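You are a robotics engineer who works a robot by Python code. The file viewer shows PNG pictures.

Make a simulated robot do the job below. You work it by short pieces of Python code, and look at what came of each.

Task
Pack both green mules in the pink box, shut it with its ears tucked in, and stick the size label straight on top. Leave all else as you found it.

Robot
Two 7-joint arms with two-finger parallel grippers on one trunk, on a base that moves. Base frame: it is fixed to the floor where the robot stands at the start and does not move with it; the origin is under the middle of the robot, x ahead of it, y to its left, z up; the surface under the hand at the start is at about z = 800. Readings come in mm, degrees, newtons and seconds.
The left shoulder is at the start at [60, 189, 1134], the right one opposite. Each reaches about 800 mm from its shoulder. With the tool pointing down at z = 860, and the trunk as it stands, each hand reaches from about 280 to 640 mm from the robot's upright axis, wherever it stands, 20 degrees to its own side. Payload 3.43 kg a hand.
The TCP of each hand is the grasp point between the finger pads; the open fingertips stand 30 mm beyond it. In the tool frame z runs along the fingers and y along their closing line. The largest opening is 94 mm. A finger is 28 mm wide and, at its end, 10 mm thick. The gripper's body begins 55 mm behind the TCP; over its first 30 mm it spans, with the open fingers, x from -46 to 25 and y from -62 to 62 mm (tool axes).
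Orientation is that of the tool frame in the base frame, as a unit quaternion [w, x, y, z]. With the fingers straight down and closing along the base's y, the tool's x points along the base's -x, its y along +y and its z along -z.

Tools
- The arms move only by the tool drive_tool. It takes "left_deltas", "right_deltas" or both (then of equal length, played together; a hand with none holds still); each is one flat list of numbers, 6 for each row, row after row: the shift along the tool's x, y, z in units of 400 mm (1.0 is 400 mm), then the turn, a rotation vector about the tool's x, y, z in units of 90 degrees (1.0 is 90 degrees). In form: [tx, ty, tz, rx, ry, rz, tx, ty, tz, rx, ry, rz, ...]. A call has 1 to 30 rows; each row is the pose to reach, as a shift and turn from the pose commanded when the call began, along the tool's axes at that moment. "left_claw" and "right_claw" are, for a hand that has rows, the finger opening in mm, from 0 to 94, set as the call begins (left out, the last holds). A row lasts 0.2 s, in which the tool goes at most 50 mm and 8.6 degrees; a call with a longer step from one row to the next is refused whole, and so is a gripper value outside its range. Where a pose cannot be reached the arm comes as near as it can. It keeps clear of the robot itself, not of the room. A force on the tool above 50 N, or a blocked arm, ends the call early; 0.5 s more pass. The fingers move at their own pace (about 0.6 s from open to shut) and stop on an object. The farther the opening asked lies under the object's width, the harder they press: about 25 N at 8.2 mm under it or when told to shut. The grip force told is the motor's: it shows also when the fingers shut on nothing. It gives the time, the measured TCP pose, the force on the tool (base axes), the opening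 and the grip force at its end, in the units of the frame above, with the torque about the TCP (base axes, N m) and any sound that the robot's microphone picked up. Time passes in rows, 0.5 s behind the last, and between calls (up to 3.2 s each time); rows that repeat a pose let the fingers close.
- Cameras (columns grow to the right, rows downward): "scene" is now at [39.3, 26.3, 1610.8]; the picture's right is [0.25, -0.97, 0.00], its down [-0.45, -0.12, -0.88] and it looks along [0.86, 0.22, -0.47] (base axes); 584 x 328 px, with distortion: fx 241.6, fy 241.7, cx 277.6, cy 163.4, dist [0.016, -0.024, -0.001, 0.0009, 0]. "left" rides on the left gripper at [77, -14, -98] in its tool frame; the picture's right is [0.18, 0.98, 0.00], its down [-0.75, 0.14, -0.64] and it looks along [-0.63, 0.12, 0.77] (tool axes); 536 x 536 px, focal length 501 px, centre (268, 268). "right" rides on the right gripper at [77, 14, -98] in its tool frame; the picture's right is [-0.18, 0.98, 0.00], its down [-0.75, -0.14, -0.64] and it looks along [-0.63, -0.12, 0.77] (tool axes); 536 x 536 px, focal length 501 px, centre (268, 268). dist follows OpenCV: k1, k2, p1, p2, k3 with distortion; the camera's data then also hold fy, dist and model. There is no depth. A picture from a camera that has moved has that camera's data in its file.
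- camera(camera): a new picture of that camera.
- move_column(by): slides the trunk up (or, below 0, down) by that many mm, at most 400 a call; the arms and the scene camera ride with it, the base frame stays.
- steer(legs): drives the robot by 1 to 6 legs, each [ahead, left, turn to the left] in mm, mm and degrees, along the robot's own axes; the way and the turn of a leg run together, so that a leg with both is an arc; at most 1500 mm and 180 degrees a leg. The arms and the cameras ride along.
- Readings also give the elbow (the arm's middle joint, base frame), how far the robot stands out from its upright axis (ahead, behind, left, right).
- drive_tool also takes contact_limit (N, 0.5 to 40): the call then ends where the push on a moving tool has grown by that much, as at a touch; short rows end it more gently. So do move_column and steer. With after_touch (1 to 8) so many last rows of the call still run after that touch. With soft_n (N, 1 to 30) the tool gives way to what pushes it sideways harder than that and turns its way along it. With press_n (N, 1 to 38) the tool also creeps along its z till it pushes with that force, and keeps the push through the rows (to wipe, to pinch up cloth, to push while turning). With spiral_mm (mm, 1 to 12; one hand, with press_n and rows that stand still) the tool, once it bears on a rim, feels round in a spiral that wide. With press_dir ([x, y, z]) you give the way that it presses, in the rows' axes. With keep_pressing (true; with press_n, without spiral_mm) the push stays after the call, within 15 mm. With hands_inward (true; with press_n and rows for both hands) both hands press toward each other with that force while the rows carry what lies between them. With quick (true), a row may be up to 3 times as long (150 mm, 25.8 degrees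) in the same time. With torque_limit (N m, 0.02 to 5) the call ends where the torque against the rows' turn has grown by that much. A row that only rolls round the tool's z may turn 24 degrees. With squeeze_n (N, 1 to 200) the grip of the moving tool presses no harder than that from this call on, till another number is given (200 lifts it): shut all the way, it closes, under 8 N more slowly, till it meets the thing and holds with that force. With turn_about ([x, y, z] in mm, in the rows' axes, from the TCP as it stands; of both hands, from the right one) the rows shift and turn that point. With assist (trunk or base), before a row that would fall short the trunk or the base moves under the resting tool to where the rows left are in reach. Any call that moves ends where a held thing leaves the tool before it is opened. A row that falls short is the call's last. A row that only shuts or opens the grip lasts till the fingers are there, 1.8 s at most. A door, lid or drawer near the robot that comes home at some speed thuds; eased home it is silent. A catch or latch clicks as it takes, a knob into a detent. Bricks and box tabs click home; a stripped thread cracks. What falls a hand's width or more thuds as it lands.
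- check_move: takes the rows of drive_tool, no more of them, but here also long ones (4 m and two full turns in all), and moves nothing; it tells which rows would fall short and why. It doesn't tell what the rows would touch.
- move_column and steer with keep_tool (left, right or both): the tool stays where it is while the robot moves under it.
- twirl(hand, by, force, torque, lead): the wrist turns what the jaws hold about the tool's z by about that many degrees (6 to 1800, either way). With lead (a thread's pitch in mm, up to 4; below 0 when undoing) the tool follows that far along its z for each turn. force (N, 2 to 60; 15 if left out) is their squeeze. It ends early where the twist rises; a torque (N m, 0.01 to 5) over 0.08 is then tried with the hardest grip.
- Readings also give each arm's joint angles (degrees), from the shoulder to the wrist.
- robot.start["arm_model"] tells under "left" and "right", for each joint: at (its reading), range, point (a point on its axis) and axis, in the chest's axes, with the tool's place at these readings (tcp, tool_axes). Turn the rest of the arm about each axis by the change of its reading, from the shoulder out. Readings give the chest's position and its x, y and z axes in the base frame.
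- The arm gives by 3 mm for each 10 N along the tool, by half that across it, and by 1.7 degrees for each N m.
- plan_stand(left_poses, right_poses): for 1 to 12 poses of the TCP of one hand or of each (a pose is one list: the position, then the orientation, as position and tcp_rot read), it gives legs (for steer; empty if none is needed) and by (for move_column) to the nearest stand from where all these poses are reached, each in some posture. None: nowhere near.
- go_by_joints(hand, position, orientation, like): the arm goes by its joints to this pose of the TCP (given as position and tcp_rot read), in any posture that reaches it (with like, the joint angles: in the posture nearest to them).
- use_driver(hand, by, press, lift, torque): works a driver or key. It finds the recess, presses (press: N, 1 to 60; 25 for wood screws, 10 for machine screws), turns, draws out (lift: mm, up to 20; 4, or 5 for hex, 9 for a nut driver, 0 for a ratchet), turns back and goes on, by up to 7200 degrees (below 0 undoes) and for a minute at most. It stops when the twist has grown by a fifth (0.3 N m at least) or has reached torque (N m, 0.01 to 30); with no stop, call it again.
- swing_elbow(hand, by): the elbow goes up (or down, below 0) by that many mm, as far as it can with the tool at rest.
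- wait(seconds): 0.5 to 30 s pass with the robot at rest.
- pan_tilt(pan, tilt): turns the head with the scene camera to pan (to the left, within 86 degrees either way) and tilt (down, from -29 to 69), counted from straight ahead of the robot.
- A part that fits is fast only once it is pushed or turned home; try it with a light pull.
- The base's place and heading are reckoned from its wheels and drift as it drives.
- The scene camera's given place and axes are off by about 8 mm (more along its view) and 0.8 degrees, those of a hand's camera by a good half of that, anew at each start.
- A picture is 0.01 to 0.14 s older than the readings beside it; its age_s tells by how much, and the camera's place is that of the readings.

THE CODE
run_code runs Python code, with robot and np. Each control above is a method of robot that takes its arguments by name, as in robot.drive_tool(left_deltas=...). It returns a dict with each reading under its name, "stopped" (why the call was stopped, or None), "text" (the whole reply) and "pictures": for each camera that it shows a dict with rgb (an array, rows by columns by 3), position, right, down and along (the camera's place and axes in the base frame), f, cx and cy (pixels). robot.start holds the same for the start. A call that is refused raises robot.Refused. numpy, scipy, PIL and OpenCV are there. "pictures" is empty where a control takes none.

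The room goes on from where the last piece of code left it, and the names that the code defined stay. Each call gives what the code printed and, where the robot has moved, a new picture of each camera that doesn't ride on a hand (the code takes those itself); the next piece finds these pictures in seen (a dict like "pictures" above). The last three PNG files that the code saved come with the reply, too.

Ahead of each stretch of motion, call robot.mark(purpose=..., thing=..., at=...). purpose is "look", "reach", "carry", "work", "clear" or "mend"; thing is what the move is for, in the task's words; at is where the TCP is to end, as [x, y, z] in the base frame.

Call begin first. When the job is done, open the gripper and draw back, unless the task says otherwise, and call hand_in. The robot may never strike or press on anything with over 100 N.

Request:
begin()

```text
The code runs in /workdir/runs/start0.
t: 0.0
left_position: [334.9, 360.2, 1039.2]
left_tcp_rot: [-0.001, 0.0, 1.0, 0.0]
left_wrist_force: [-1.3, 0.1, -0.5]
left_torque: [0.02, 0.01, 0.0]
left_opening: 94.2
left_gripper_force: 0.1
left_joint angles: [31.9, 6.9, 16.9, 114.0, 0.0, 42.2, -31.9]
left_elbow: [155.8, 251.7, 1423.3]
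right_position: [414.0, -9.8, 1073.3]
right_tcp_rot: [-0.001, 0.0, 1.0, -0.002]
right_wrist_force: [0.1, 0.4, 0.1]
right_torque: [0.01, -0.03, 0.02]
right_opening: 94.1
right_gripper_force: 0.0
right_joint angles: [-26.9, 18.4, 9.6, 97.6, 0.0, 54.4, 26.9]
right_elbow: [197.9, -119.1, 1408.8]
trunk travel left (down, up): [-706.0, 284.0]
robot x, y, heading: [2.7, 2.9, -0.3]
stands out: [466.0, 230.0, 422.0, 276.0]
chest position: [1.8, 0.2, 1133.7]
chest axes: [[1.0, 0.0, -0.0012], [0.0, 1.0, -0.0009], [0.0012, 0.0009, 1.0]]
head pan, tilt: [14.3, 27.8]
at 0 s; pictures: scene
```

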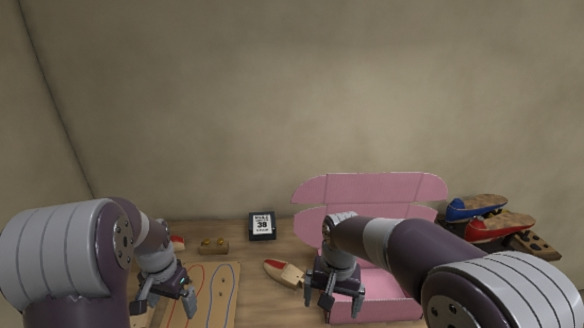

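```python
from PIL import Image
import json
def save(p,name,s=1):
    im=Image.fromarray(p['rgb'])
    if s!=1: im=im.resize((int(im.width*s),int(im.height*s)),Image.LANCZOS)
    im.save(name)
def cam(c):
    return robot.camera(camera=c)['pictures'][c]
P0={}
for c in ['scene','left','right']:
    P0[c]=cam(c)
    print({k:v for k,v in P0[c].items() if k!='rgb'})
save(P0['scene'],'scene.png',3); save(P0['left'],'left.png',2); save(P0['right'],'right.png',2)
print(robot.start.keys())
print(robot.start['arm_model'])
```

```text
{'position': array([  39.3,   26.3, 1610.8]), 'right': array([ 2.475e-01, -9.689e-01,  6.000e-04]), 'down': array([-0.4528, -0.1162, -0.884 ]), 'along': array([ 0.8566,  0.2185, -0.4674]), 'f': 241.6, 'cx': 277.6, 'cy': 163.4, 'fy': 241.7, 'dist': array([ 0.016 , -0.024 , -0.001 ,  0.0009,  0.    ]), 'model': 'radial', 'age_s': 0.072}
{'position': array([ 260. ,  347.5, 1137. ]), 'right': array([-1.839e-01,  9.829e-01, -7.000e-04]), 'down': array([0.7538, 0.1415, 0.6416]), 'along': array([ 0.6307,  0.1175, -0.767 ]), 'f': 501.0, 'cx': 268.0, 'cy': 268.0, 'age_s': 0.091}
{'position': array([ 336.2,    5.6, 1172. ]), 'right': array([ 1.827e-01,  9.832e-01, -7.000e-04]), 'down': array([ 0.754 , -0.1397,  0.6418]), 'along': array([ 0.6308, -0.1178, -0.7669]), 'f': 501.0, 'cx': 268.0, 'cy': 268.0, 'age_s': 0.075}
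dict_keys(['stopped', 'text', 't', 'left_position', 'left_tcp_rot', 'left_wrist_force', 'left_torque', 'left_opening', 'left_gripper_force', 'left_joint angles', 'left_elbow', 'right_position', 'right_tcp_rot', 'right_wrist_force', 'right_torque', 'right_opening', 'right_gripper_force', 'right_joint angles', 'right_elbow', 'trunk travel left (down, up)', 'robot x, y, heading', 'stands out', 'chest position', 'chest axes', 'head pan, tilt', 'pictures', 'arm_model'])
{'left': {'at': [31.93, 6.92, 16.94, 113.97, -0.01, 42.16, -31.92], 'range': [[-129.0, 129.0], [-18.0, 155.0], [-26.0, 95.0], [2.0, 147.0], [-164.0, 164.0], [-115.0, 55.0], [-172.0, 172.0]], 'point': [[58.8, 187.9, -99.4], [58.7, 187.8, 0.6], [74.7, 197.8, 158.3], [156.0, 248.4, 289.6], [227.2, 292.8, 248.8], [332.1, 358.2, 112.7], [332.2, 358.2, 42.7]], 'axis': [[-0.0012, -0.0009, 1.0], [-0.5289, 0.8487, 0.0002], [-0.5289, 0.8487, 0.0002], [-0.5289, 0.8487, 0.0002], [-0.5706, -0.3557, 0.7402], [-0.5288, 0.8488, 0.0003], [-0.0012, -0.001, 1.0]], 'slides': [False, False, False, False, False, False, False], 'tcp': [332.4, 358.4, -92.3], 'tool_axes': [[-1.0, 0.0, -0.0012], [0.0, 1.0, 0.001], [0.0012, 0.001, -1.0]]}, 'right': {'at': [-26.89, 18.36, 9.61, 97.6, 0.0, 54.42, 26.89], 'range': [[-129.0, 129.0], [-18.0, 155.0], [-26.0, 95.0], [2.0, 147.0], [-164.0, 164.0], [-115.0, 55.0], [-172.0, 172.0]], 'point': [[58.8, -189.8, -99.7], [58.7, -189.9, 0.3], [103.1, -167.4, 151.0], [196.7, -120.0, 275.1], [277.5, -79.0, 253.1], [411.1, -11.2, 146.3], [411.2, -11.2, 76.3]], 'axis': [[0.0012, 0.0009, -1.0], [-0.4522, 0.8919, 0.0003], [-0.4522, 0.8919, 0.0003], [-0.4522, 0.8919, 0.0003], [0.7261, 0.3683, -0.5807], [-0.4522, 0.8919, 0.0002], [0.0012, 0.0009, -1.0]], 'slides': [False, False, False, False, False, False, False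], 'tcp': [411.3, -11.1, -58.7], 'tool_axes': [[-1.0, 0.0, -0.0012], [0.0, 1.0, 0.0009], [0.0012, 0.0009, -1.0]]}}
at 0 s; pictures: scene.png, left.png, right.png
```

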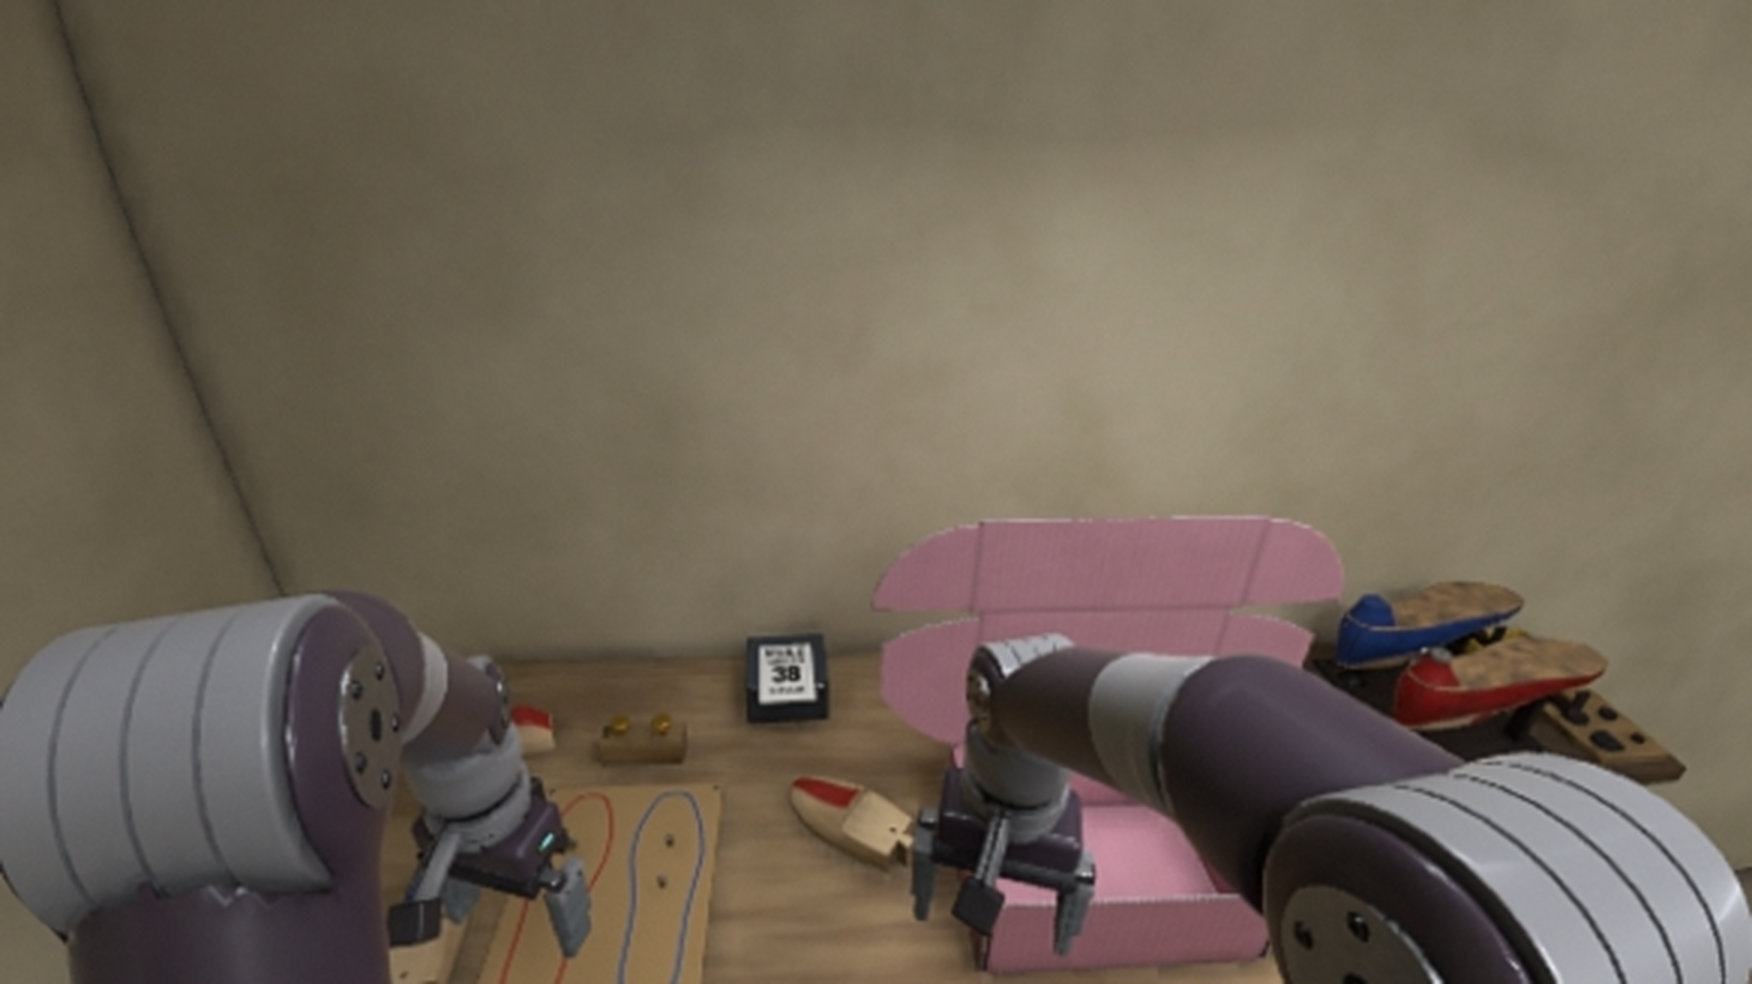

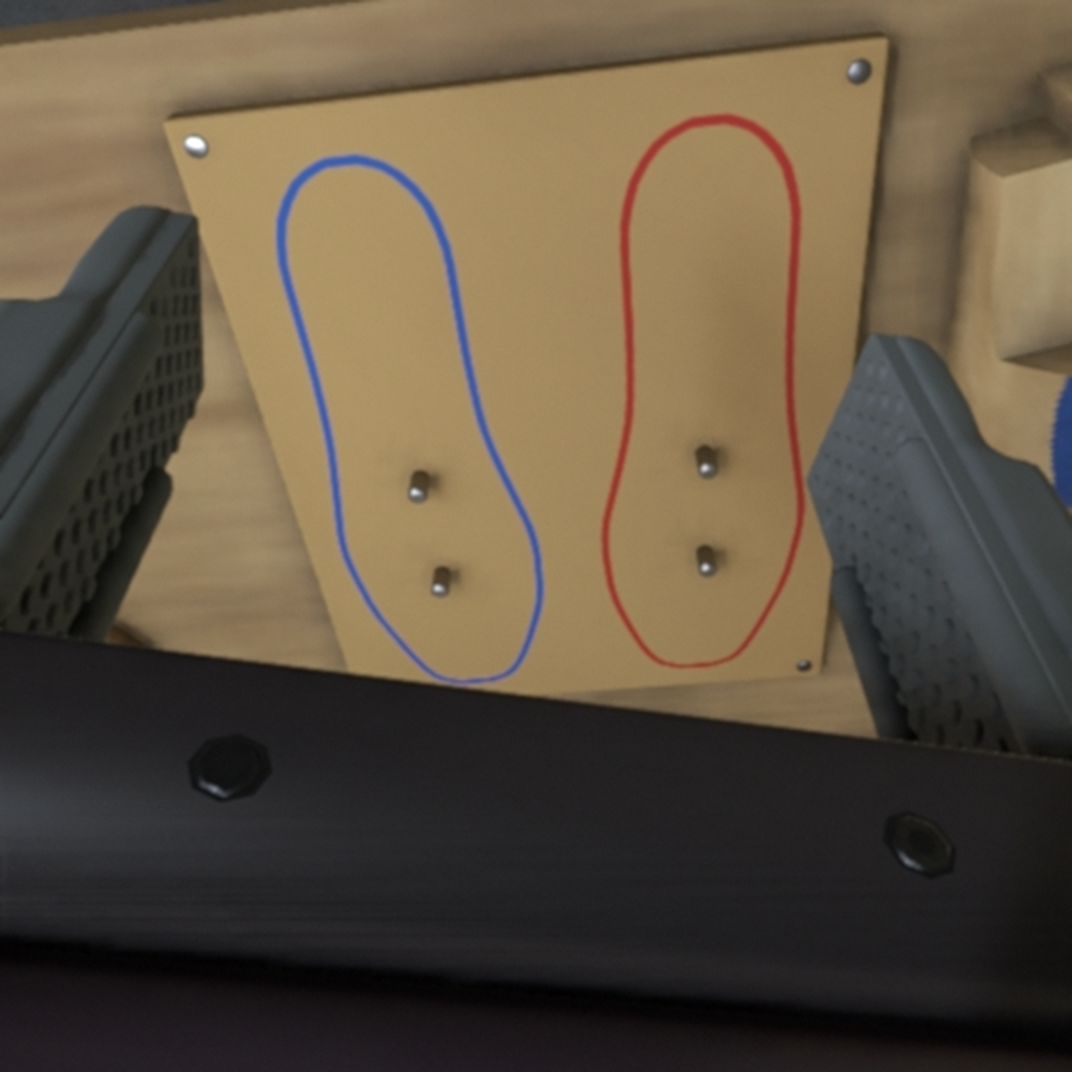

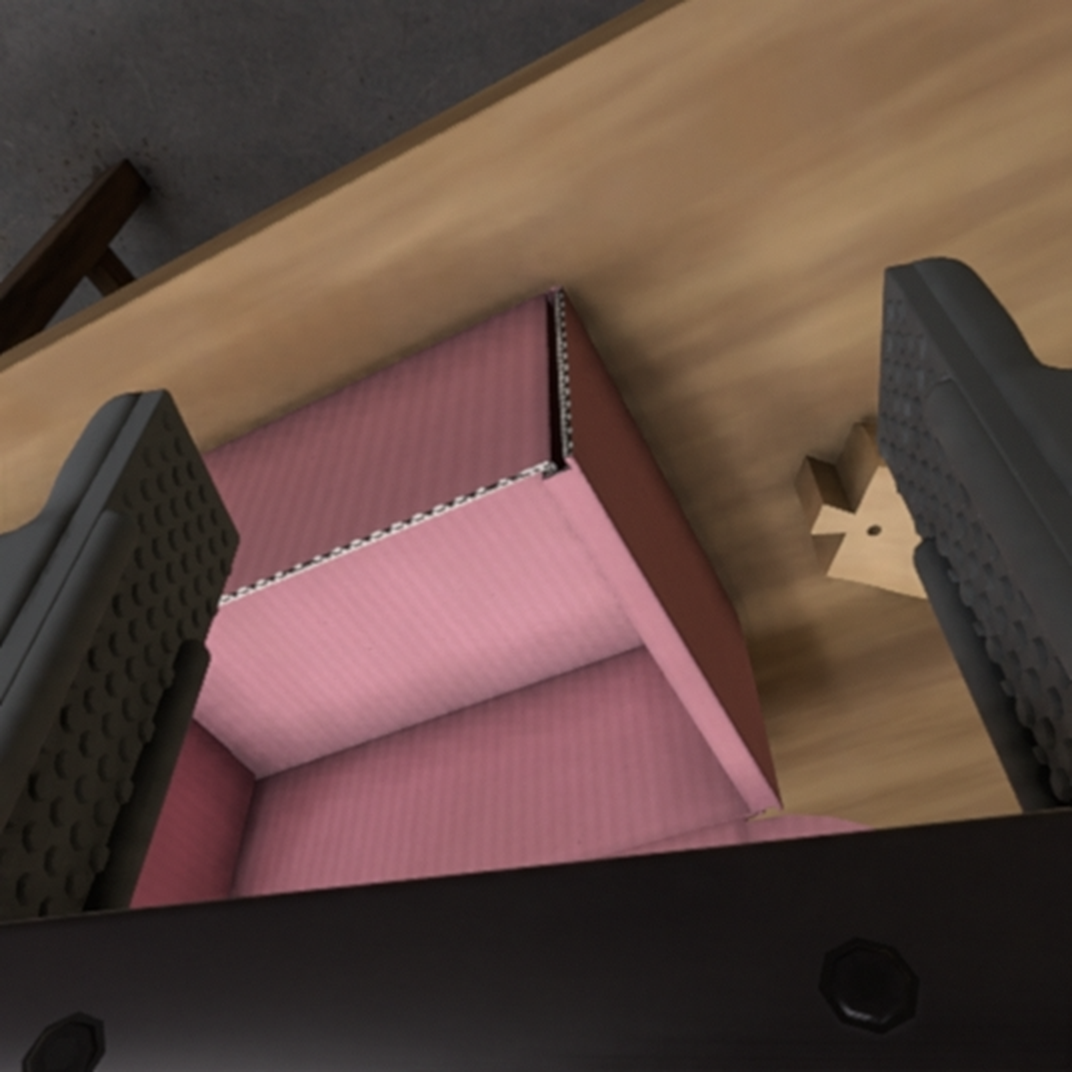

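```python
robot.mark(purpose="look", thing="green mules", at=[414,-10,1073])
r=robot.pan_tilt(pan=-25,tilt=50)
print(r['text'])
S1=cam('scene'); save(S1,'s1.png',3)
```

```text
t: 1.5
left_position: [335.4, 359.9, 1039.1]
left_tcp_rot: [-0.001, 0.0, 1.0, 0.0]
left_wrist_force: [0.3, -0.3, 1.1]
left_torque: [0.05, 0.0, 0.02]
left_opening: 94.2
left_gripper_force: 0.0
left_joint angles: [31.8, 7.0, 16.9, 113.9, 0.0, 42.3, -31.8]
left_elbow: [155.8, 251.7, 1423.3]
right_position: [414.5, -10.1, 1073.4]
right_tcp_rot: [-0.001, 0.0, 1.0, -0.002]
right_wrist_force: [0.1, -0.1, 0.0]
right_torque: [0.02, 0.01, -0.01]
right_opening: 94.1
right_gripper_force: 0.1
right_joint angles: [-26.8, 18.5, 9.6, 97.4, 0.0, 54.6, 26.8]
right_elbow: [196.7, -117.7, 1409.1]
trunk travel left (down, up): [-706.0, 284.0]
robot x, y, heading: [2.7, 2.9, -0.3]
stands out: [466.0, 230.0, 422.0, 276.0]
chest position: [1.8, 0.2, 1133.7]
chest axes: [[1.0, 0.0, -0.0012], [0.0, 1.0, -0.0009], [0.0012, 0.0009, 1.0]]
head pan, tilt: [-24.9, 50.1]
at 1 s; pictures: scene, s1.png
```

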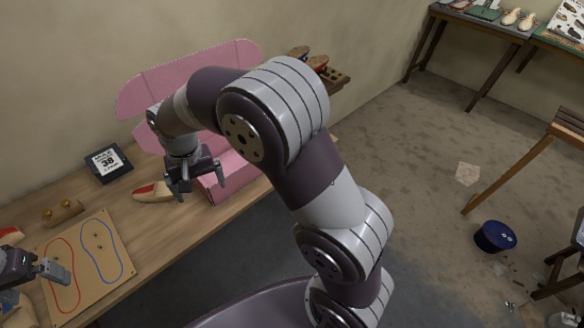

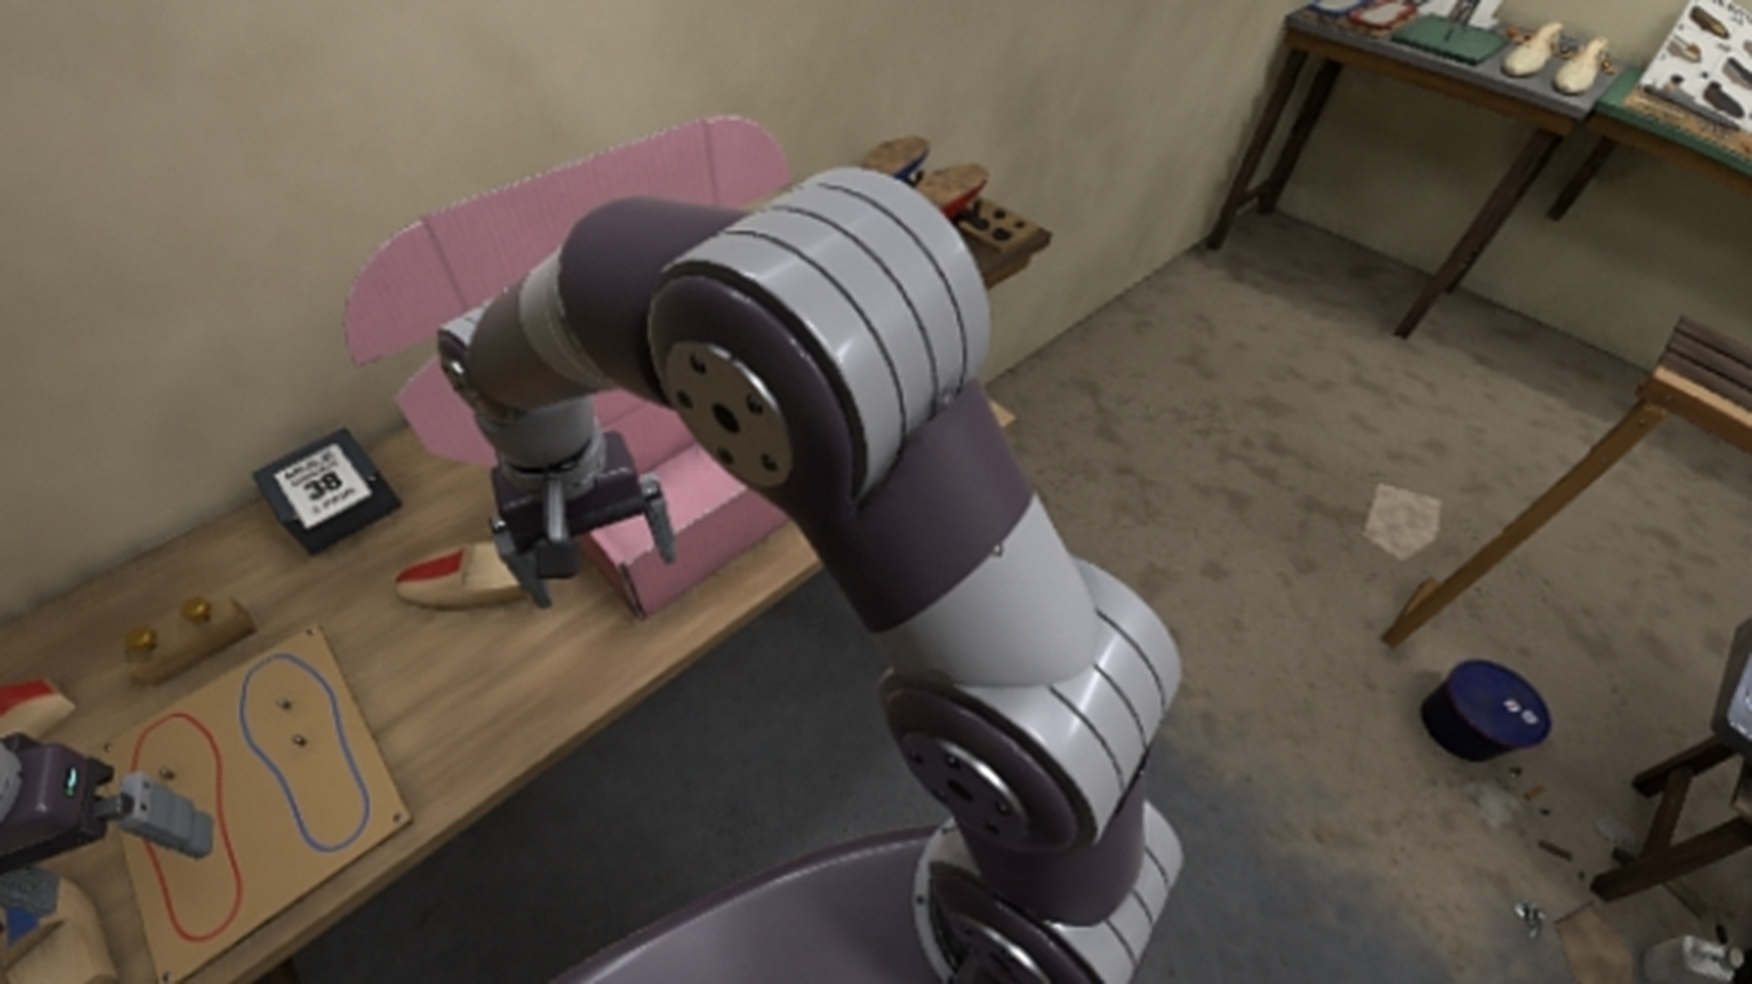

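```python
r=robot.pan_tilt(pan=45,tilt=50)
S2=cam('scene'); save(S2,'s2.png',3)
```

```text
at 3 s; pictures: scene, s2.png
```

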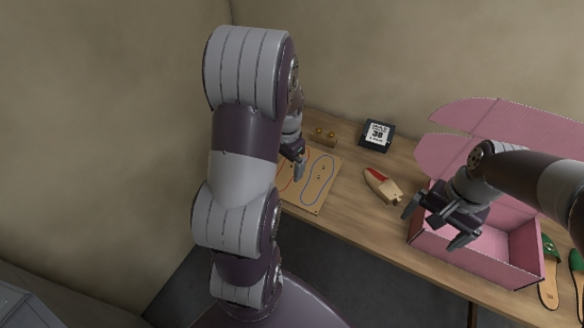

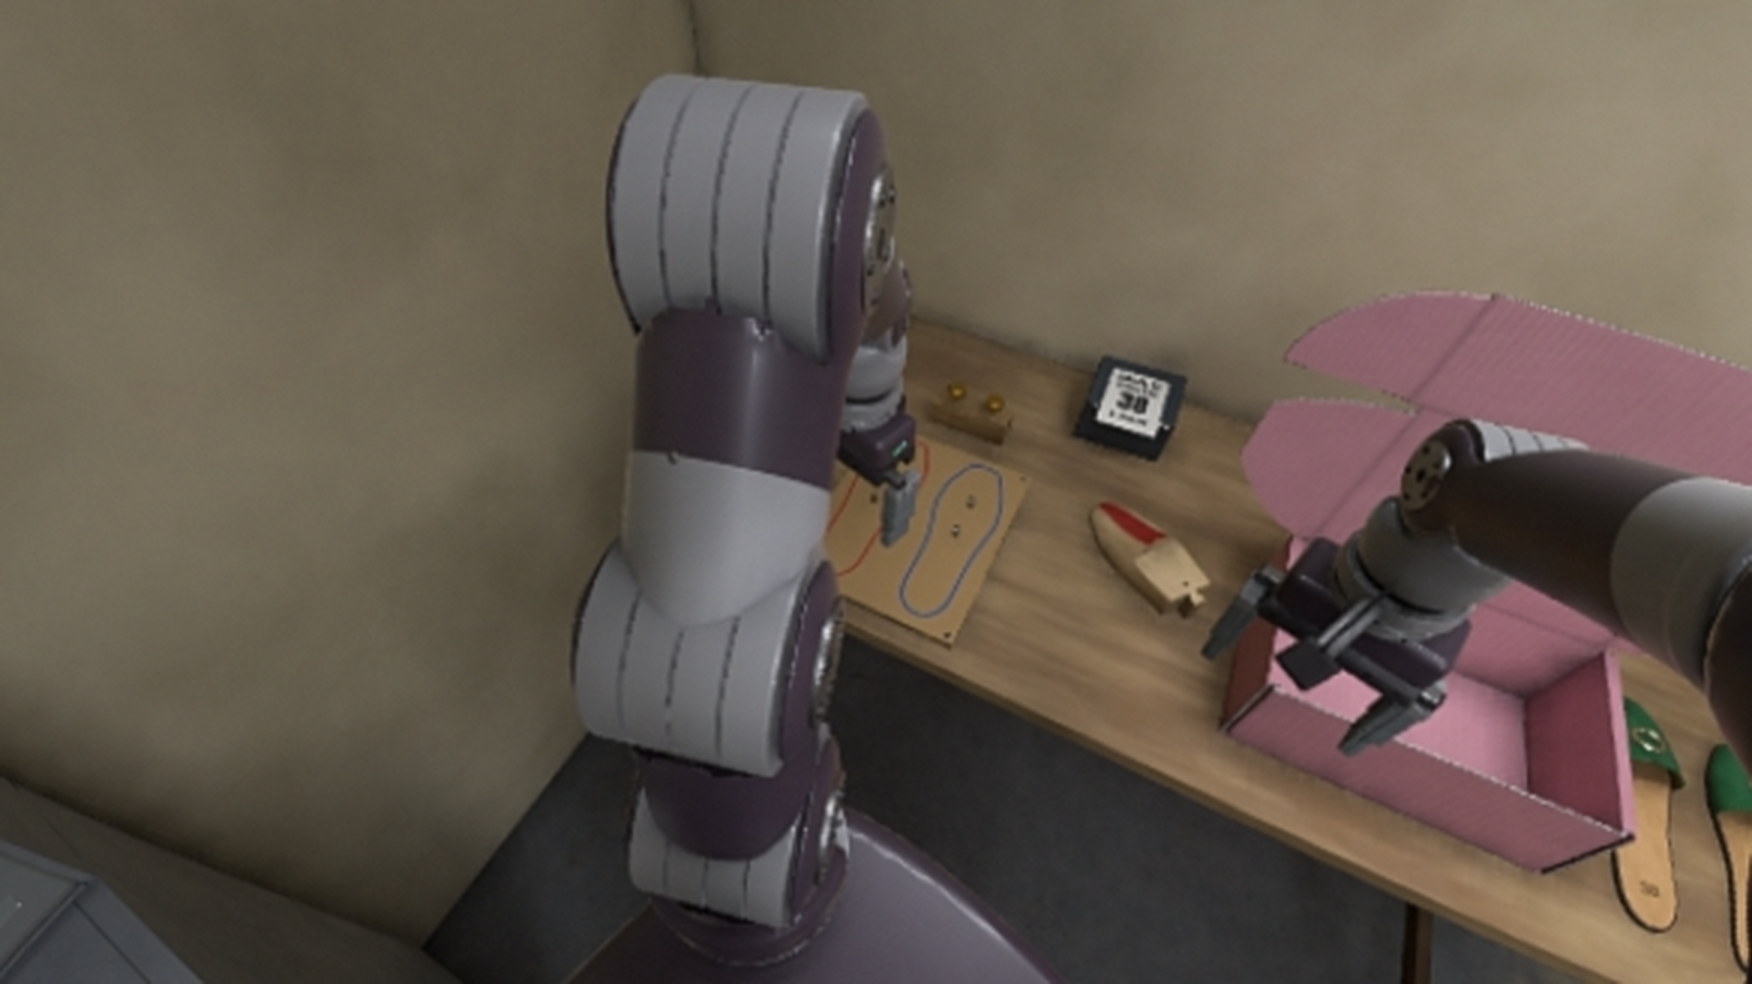

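```python
import cv2
from scipy.spatial.transform import Rotation as Rot
def Kof(p):
    return np.array([[p['f'],0,p['cx']],[0,p.get('fy',p['f']),p['cy']],[0,0,1.]])
def ray(p,u,v):
    if 'dist' in p:
        x,y=cv2.undistortPoints(np.array([[[u,v]]],float),Kof(p),np.array(p['dist'],float))[0,0]
    else:
        x,y=(u-p['cx'])/p['f'],(v-p['cy'])/p['f']
    d=x*np.array(p['right'])+y*np.array(p['down'])+np.array(p['along'])
    return np.array(p['position'],float),d/np.linalg.norm(d)
def onz(p,u,v,z,s=1):
    if s!=1: u=(u+.5)/s-.5; v=(v+.5)/s-.5
    o,d=ray(p,u,v); return o+d*(z-o[2])/d[2]
def proj(p,X):
    X=np.atleast_2d(np.array(X,float))-p['position']
    c=np.stack([X@p['right'],X@p['down'],X@p['along']],1)
    if 'dist' in p:
        return cv2.projectPoints(c,np.zeros(3),np.zeros(3),Kof(p),np.array(p['dist'],float))[0][:,0]
    return np.stack([p['cx']+p['f']*c[:,0]/c[:,2],p['cy']+p['f']*c[:,1]/c[:,2]],1)
def tri(obs):
    A=np.zeros((3,3));b=np.zeros(3);R=[]
    for p,u,v,s in obs:
        o,d=ray(p,(u+.5)/s-.5,(v+.5)/s-.5);M=np.eye(3)-np.outer(d,d);A+=M;b+=M@o;R.append((o,M))
    X=np.linalg.solve(A,b)
    return X.round(1),[round(float(np.linalg.norm(M@(X-o))),1) for o,M in R]
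np.set_printoptions(suppress=True,precision=2,linewidth=150)
S0=P0['scene'];R0=P0['right'];L0=P0['left']
for p in (S0,S1,S2): print(p['position'])
print('FL bottom',tri([(S0,985,971,3),(S1,641,617,3),(S2,1224,729,3),(R0,560,289,2)]))
print('FL top',tri([(S1,624,567,3),(S2,1270,686,3),(R0,568,461,2)]))
print('board corner',tri([(S1,411,820,3),(S2,950,645,3),(L0,165,120,2)]))
for nm,u,v in [('FLb',1224,729),('FRb',1541,871),('mule1 heel',1655,930),('mule1 toe',1625,698),('mule2 toe',1720,745)]:
    print(nm,onz(S2,u,v,800,3))
for nm,u,v in [('FLt',1270,686),('FRt',1632,838),('BRt',1613,652),('BLt',1292,538)]:
    print(nm,onz(S2,u,v,900,3))
```

```text
[  39.3   26.3 1610.8]
[  17.8  -33.8 1574.6]
[   1.1   60.5 1574.5]
FL bottom (array([486.4, -15.3, 851. ]), [6.8, 3.9, 1.7, 4.9])
FL top (array([490. , -15.8, 950.4]), [1.1, 3.0, 3.2])
board corner (array([380.1, 252.2, 818.3]), [3.6, 3.8, 1.4])
FLb [519.61 -22.21 800.  ]
FRb [ 603.64 -315.57  800.  ]
mule1 heel [ 624.43 -423.92  800.  ]
mule1 toe [ 877.02 -338.92  800.  ]
mule2 toe [ 893.44 -442.67  800.  ]
FLt [525.97 -23.52 900.  ]
FRt [ 614.06 -324.14  900.  ]
BRt [ 814.47 -266.11  900.  ]
BLt [720.38  37.3  900.  ]
at 3 s; pictures: none, as the robot has not moved
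```

```python
for z in (800,815,830,850):
    print(z,[onz(p,u,v,z,s)[:2] for p,u,v,s in [(S0,985,971,3),(S1,641,617,3),(S2,1224,729,3),(R0,560,289,2)]])
print('board corner',tri([(S1,411,820,3),(S2,950,645,3),(L0,165,120,2)]))
print('board screw',tri([(S1,398,818,3),(S2,948,635,3),(L0,195,145,2)]))
print('board screw2',tri([(S1,168,978,3),(L0,859,70,2)]))
print('board screw3',tri([(S1,108,748,3),(L0,803,665,2)]))
print('board screw4',tri([(S1,310,632,3),(S2,1022,479,3),(S0,716,789,3)]))
print('pin',tri([(S1,299,739,3),(S2,955,528,3),(S0,662,879,3),(L0,417,492,2)]))
print('last hole',tri([(S2,1184,584,3),(S0,893,829,3),(R0,874,530,2)]))
def crop(p,box,s,name):
    im=Image.fromarray(p['rgb']).crop(box); im=im.resize((im.width*s,im.height*s),Image.BICUBIC); im.save(name)
crop(S2,(384,90,584,328),5,'c1.png')
crop(S0,(230,195,300,255),14,'c2.png')
crop(S1,(75,130,145,195),14,'c3.png')
```

```text
800 [array([508.37, -19.8 ]), array([522.45, -10.67]), array([519.61, -22.21]), array([516.62, -18.61])]
815 [array([499.7 , -18.95]), array([512.68, -11.12]), array([509.57, -20.61]), array([509.35, -17.64])]
830 [array([491.02, -18.1 ]), array([502.91, -11.56]), array([499.53, -19.  ]), array([502.07, -16.66])]
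850 [array([479.45, -16.96]), array([489.88, -12.16]), array([486.14, -16.87]), array([492.37, -15.36])]
board corner (array([380.1, 252.2, 818.3]), [3.6, 3.8, 1.4])
board screw (array([385.6, 261.7, 822.2]), [4.0, 4.4, 2.3])
board screw2 (array([317. , 447.3, 851.8]), [2.4, 2.4])
board screw3 (array([581.9, 538. , 821.1]), [7.7, 7.7])
board screw4 (array([603.9, 319.1, 870.7]), [4.2, 2.1, 2.1])
pin (array([501. , 345.3, 835. ]), [5.4, 2.6, 2.6, 4.7])
last hole (array([623.6,  98.1, 844.6]), [1.0, 4.1, 3.9])
at 3 s; pictures: c1.png, c2.png, c3.png
```

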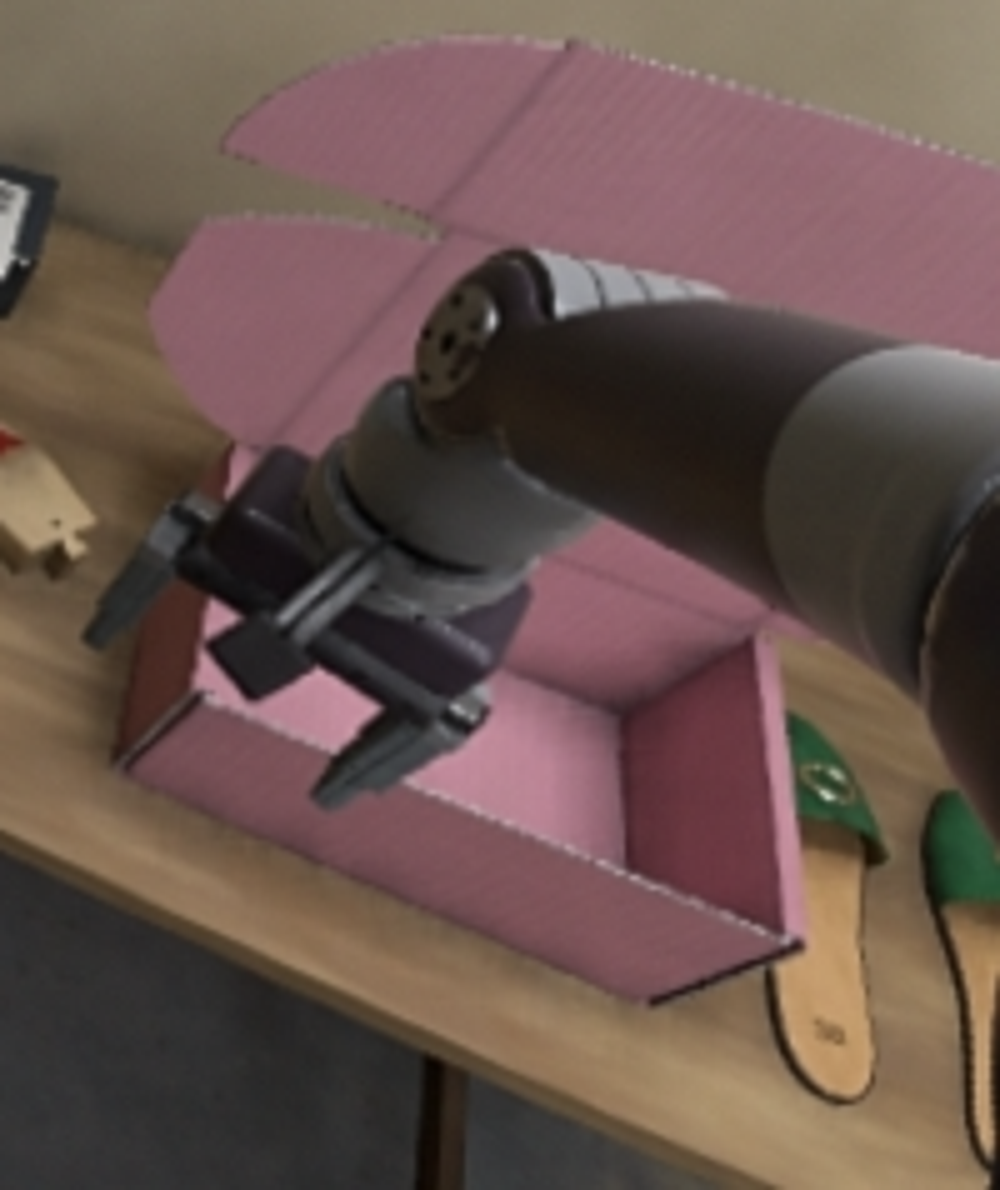

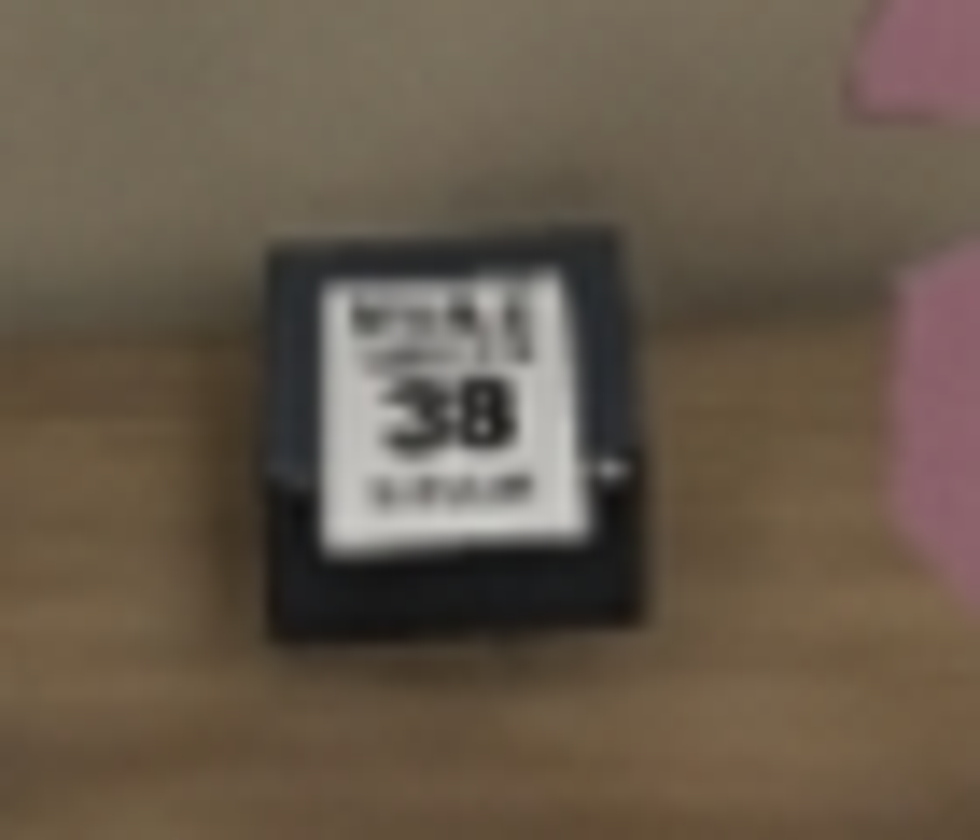

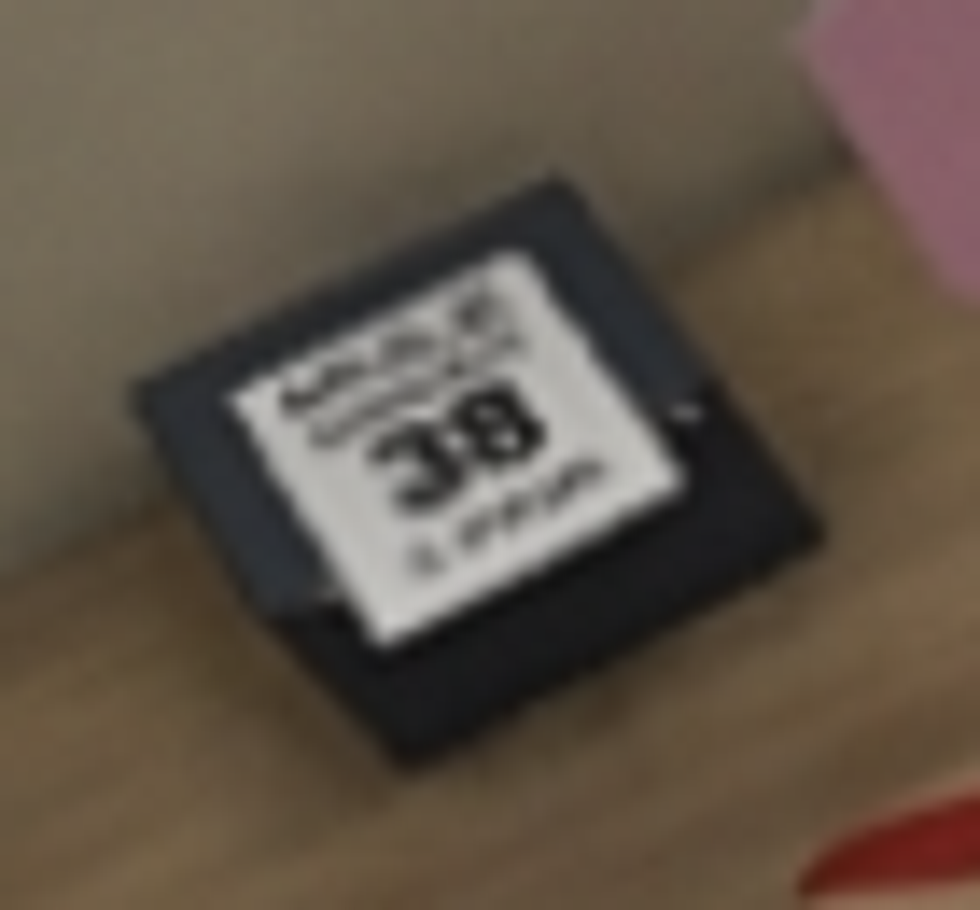

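```python
print('edge S1',[onz(S1,u,v,800,3)[:2] for u,v in [(230,975),(520,765),(820,555)]])
print('edge S2',[onz(S2,u,v,800,3)[:2] for u,v in [(850,628),(1200,798),(1600,975)]])
print('edge R0',[onz(R0,u,v,800,2)[:2] for u,v in [(0,370),(690,3)]])
print('edge L0',[onz(L0,u,v,800,2)[:2] for u,v in [(0,45),(380,0)]])
print('back edge',[onz(S0,u,v,800,3)[:2] for u,v in [(520,660),(860,655)]],[onz(S2,u,v,800,3)[:2] for u,v in [(920,320),(1250,425)]])
print('wall floor',[onz(S1,u,v,0,3)[:2] for u,v in [(1000,385),(1200,245)]],[onz(S2,u,v,0,3)[:2] for u,v in [(590,735),(425,948)]])
print('table right corner',onz(S1,1015,420,800,3))
print('leg',onz(S2,1415,905,740,3),onz(S2,1412,980,600,3))
for z in (900,910,920): print(z,'R0 FLt',onz(R0,570,460,z,2),'BLt',onz(R0,781,806,z,2),'front edge',onz(R0,222,601,z,2))
print('R0 inner floor BR',onz(R0,257,777,803,2),'FLb',onz(R0,561,288,800,2))
print('flap TL',tri([(S0,981,521,3),(S1,422,220,3),(S2,1497,295,3)]))
print('flap TR',tri([(S0,1268,517,3),(S1,706,118,3)]))
print('ear tip',tri([(S0,873,608,3),(S1,353,363,3),(S2,1286,358,3)]))
print('label',tri([(S0,760,703,3),(S1,306,529,3),(S2,1095,421,3)]),onz(S0,787,690,850,3),onz(S2,1130,415,850,3))
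```

```text
edge S1 [array([316.86, 428.18]), array([401.87, 152.8 ]), array([ 514.48, -245.65])]
edge S2 [array([320.67, 352.22]), array([433.35, -38.47]), array([ 544.31, -388.92])]
edge R0 [array([ 509.89, -258.98]), array([422.54,  41.57])]
edge L0 [array([372.01, 198.47]), array([337.64, 313.58])]
back edge [array([814.84, 761.51]), array([967.05, 217.49])] [array([836.58, 684.15]), array([990.35, 166.72])]
wall floor [array([ 1390.39, -1263.13]), array([ 1749.84, -2427.  ])] [array([ 54.36, 874.94]), array([-389.04,  745.8 ])]
table right corner [ 616.93 -615.59  800.  ]
leg [ 522.65 -255.43  740.  ] [ 527.83 -334.31  600.  ]
900 R0 FLt [529.33 -19.16 900.  ] BLt [738.02  44.28 900.  ] front edge [ 569.44 -157.66  900.  ]
910 R0 FLt [522.23 -18.25 910.  ] BLt [723.25  42.86 910.  ] front edge [ 560.86 -151.66  910.  ]
920 R0 FLt [515.13 -17.34 920.  ] BLt [708.48  41.44 920.  ] front edge [ 552.29 -145.66  920.  ]
R0 inner floor BR [ 794.43 -250.73  803.  ] FLb [516.27 -18.15 800.  ]
flap TL (array([ 630.2,   36.5, 1275.1]), [1.3, 0.4, 1.0])
flap TR (array([ 715.1, -223.3, 1271.1]), [1.6, 1.6])
ear tip (array([ 594.7,  127.9, 1187. ]), [1.3, 2.7, 1.8])
label (array([682.2, 285.4, 944.6]), [1.4, 3.1, 2.4]) [807.3  293.47 850.  ] [826.12 289.29 850.  ]
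at 3 s; pictures: none, as the robot has not moved
```

```python
th=np.radians(16.5)
U=np.array([np.cos(th),np.sin(th)]);V=np.array([-np.sin(th),np.cos(th)])
tgt=85*U-316*V
d=tgt-np.array([2.7,2.9]); turn=16.8; h=np.radians(-0.3+turn/2)
a=np.array([[np.cos(h),np.sin(h)],[-np.sin(h),np.cos(h)]])@d/np.sinc(np.radians(turn/2)/np.pi)
print(tgt,a)
robot.mark(purpose="reach", thing="green mules and pink box", at=[float(tgt[0]+411*U[0]),float(tgt[1]+411*U[1]),1073])
r=robot.steer(legs=[[float(a[0]),float(a[1]),turn]])
print(r['text'])
r=robot.pan_tilt(pan=-10,tilt=50)
S3=cam('scene'); save(S3,'s3.png',3)
R1=cam('right'); save(R1,'right.png',2)
L1=cam('left'); save(L1,'left.png',2)
```

```text
[ 171.25 -278.85] [ 127.63 -303.77]
t: 5.6
left_position: [386.6, 164.0, 1038.5]
left_tcp_rot: [0.0, -0.143, 0.99, -0.002]
left_wrist_force: [-0.4, -0.4, 0.2]
left_torque: [-0.02, 0.04, 0.01]
left_opening: 94.2
left_gripper_force: 0.2
left_joint angles: [32.0, 6.9, 16.9, 114.0, 0.0, 42.2, -32.0]
left_elbow: [248.6, 9.0, 1420.9]
right_position: [567.0, -167.3, 1074.1]
right_tcp_rot: [-0.001, -0.142, 0.99, -0.002]
right_wrist_force: [0.0, 0.5, -0.4]
right_torque: [-0.05, -0.01, 0.0]
right_opening: 94.1
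right_gripper_force: 0.0
right_joint angles: [-27.0, 18.3, 9.6, 97.6, 0.0, 54.6, 27.0]
right_elbow: [392.7, -332.7, 1408.3]
trunk travel left (down, up): [-706.0, 284.0]
robot x, y, heading: [170.8, -279.4, 16.3]
stands out: [465.0, 230.0, 424.0, 275.0]
chest position: [170.0, -274.6, 1134.3]
chest axes: [[0.9592, 0.2828, -0.0007], [-0.2828, 0.9592, -0.0023], [0.0, 0.0024, 1.0]]
head pan, tilt: [45.0, 50.1]
at 7 s; pictures: scene, s3.png, right.png, left.png
```

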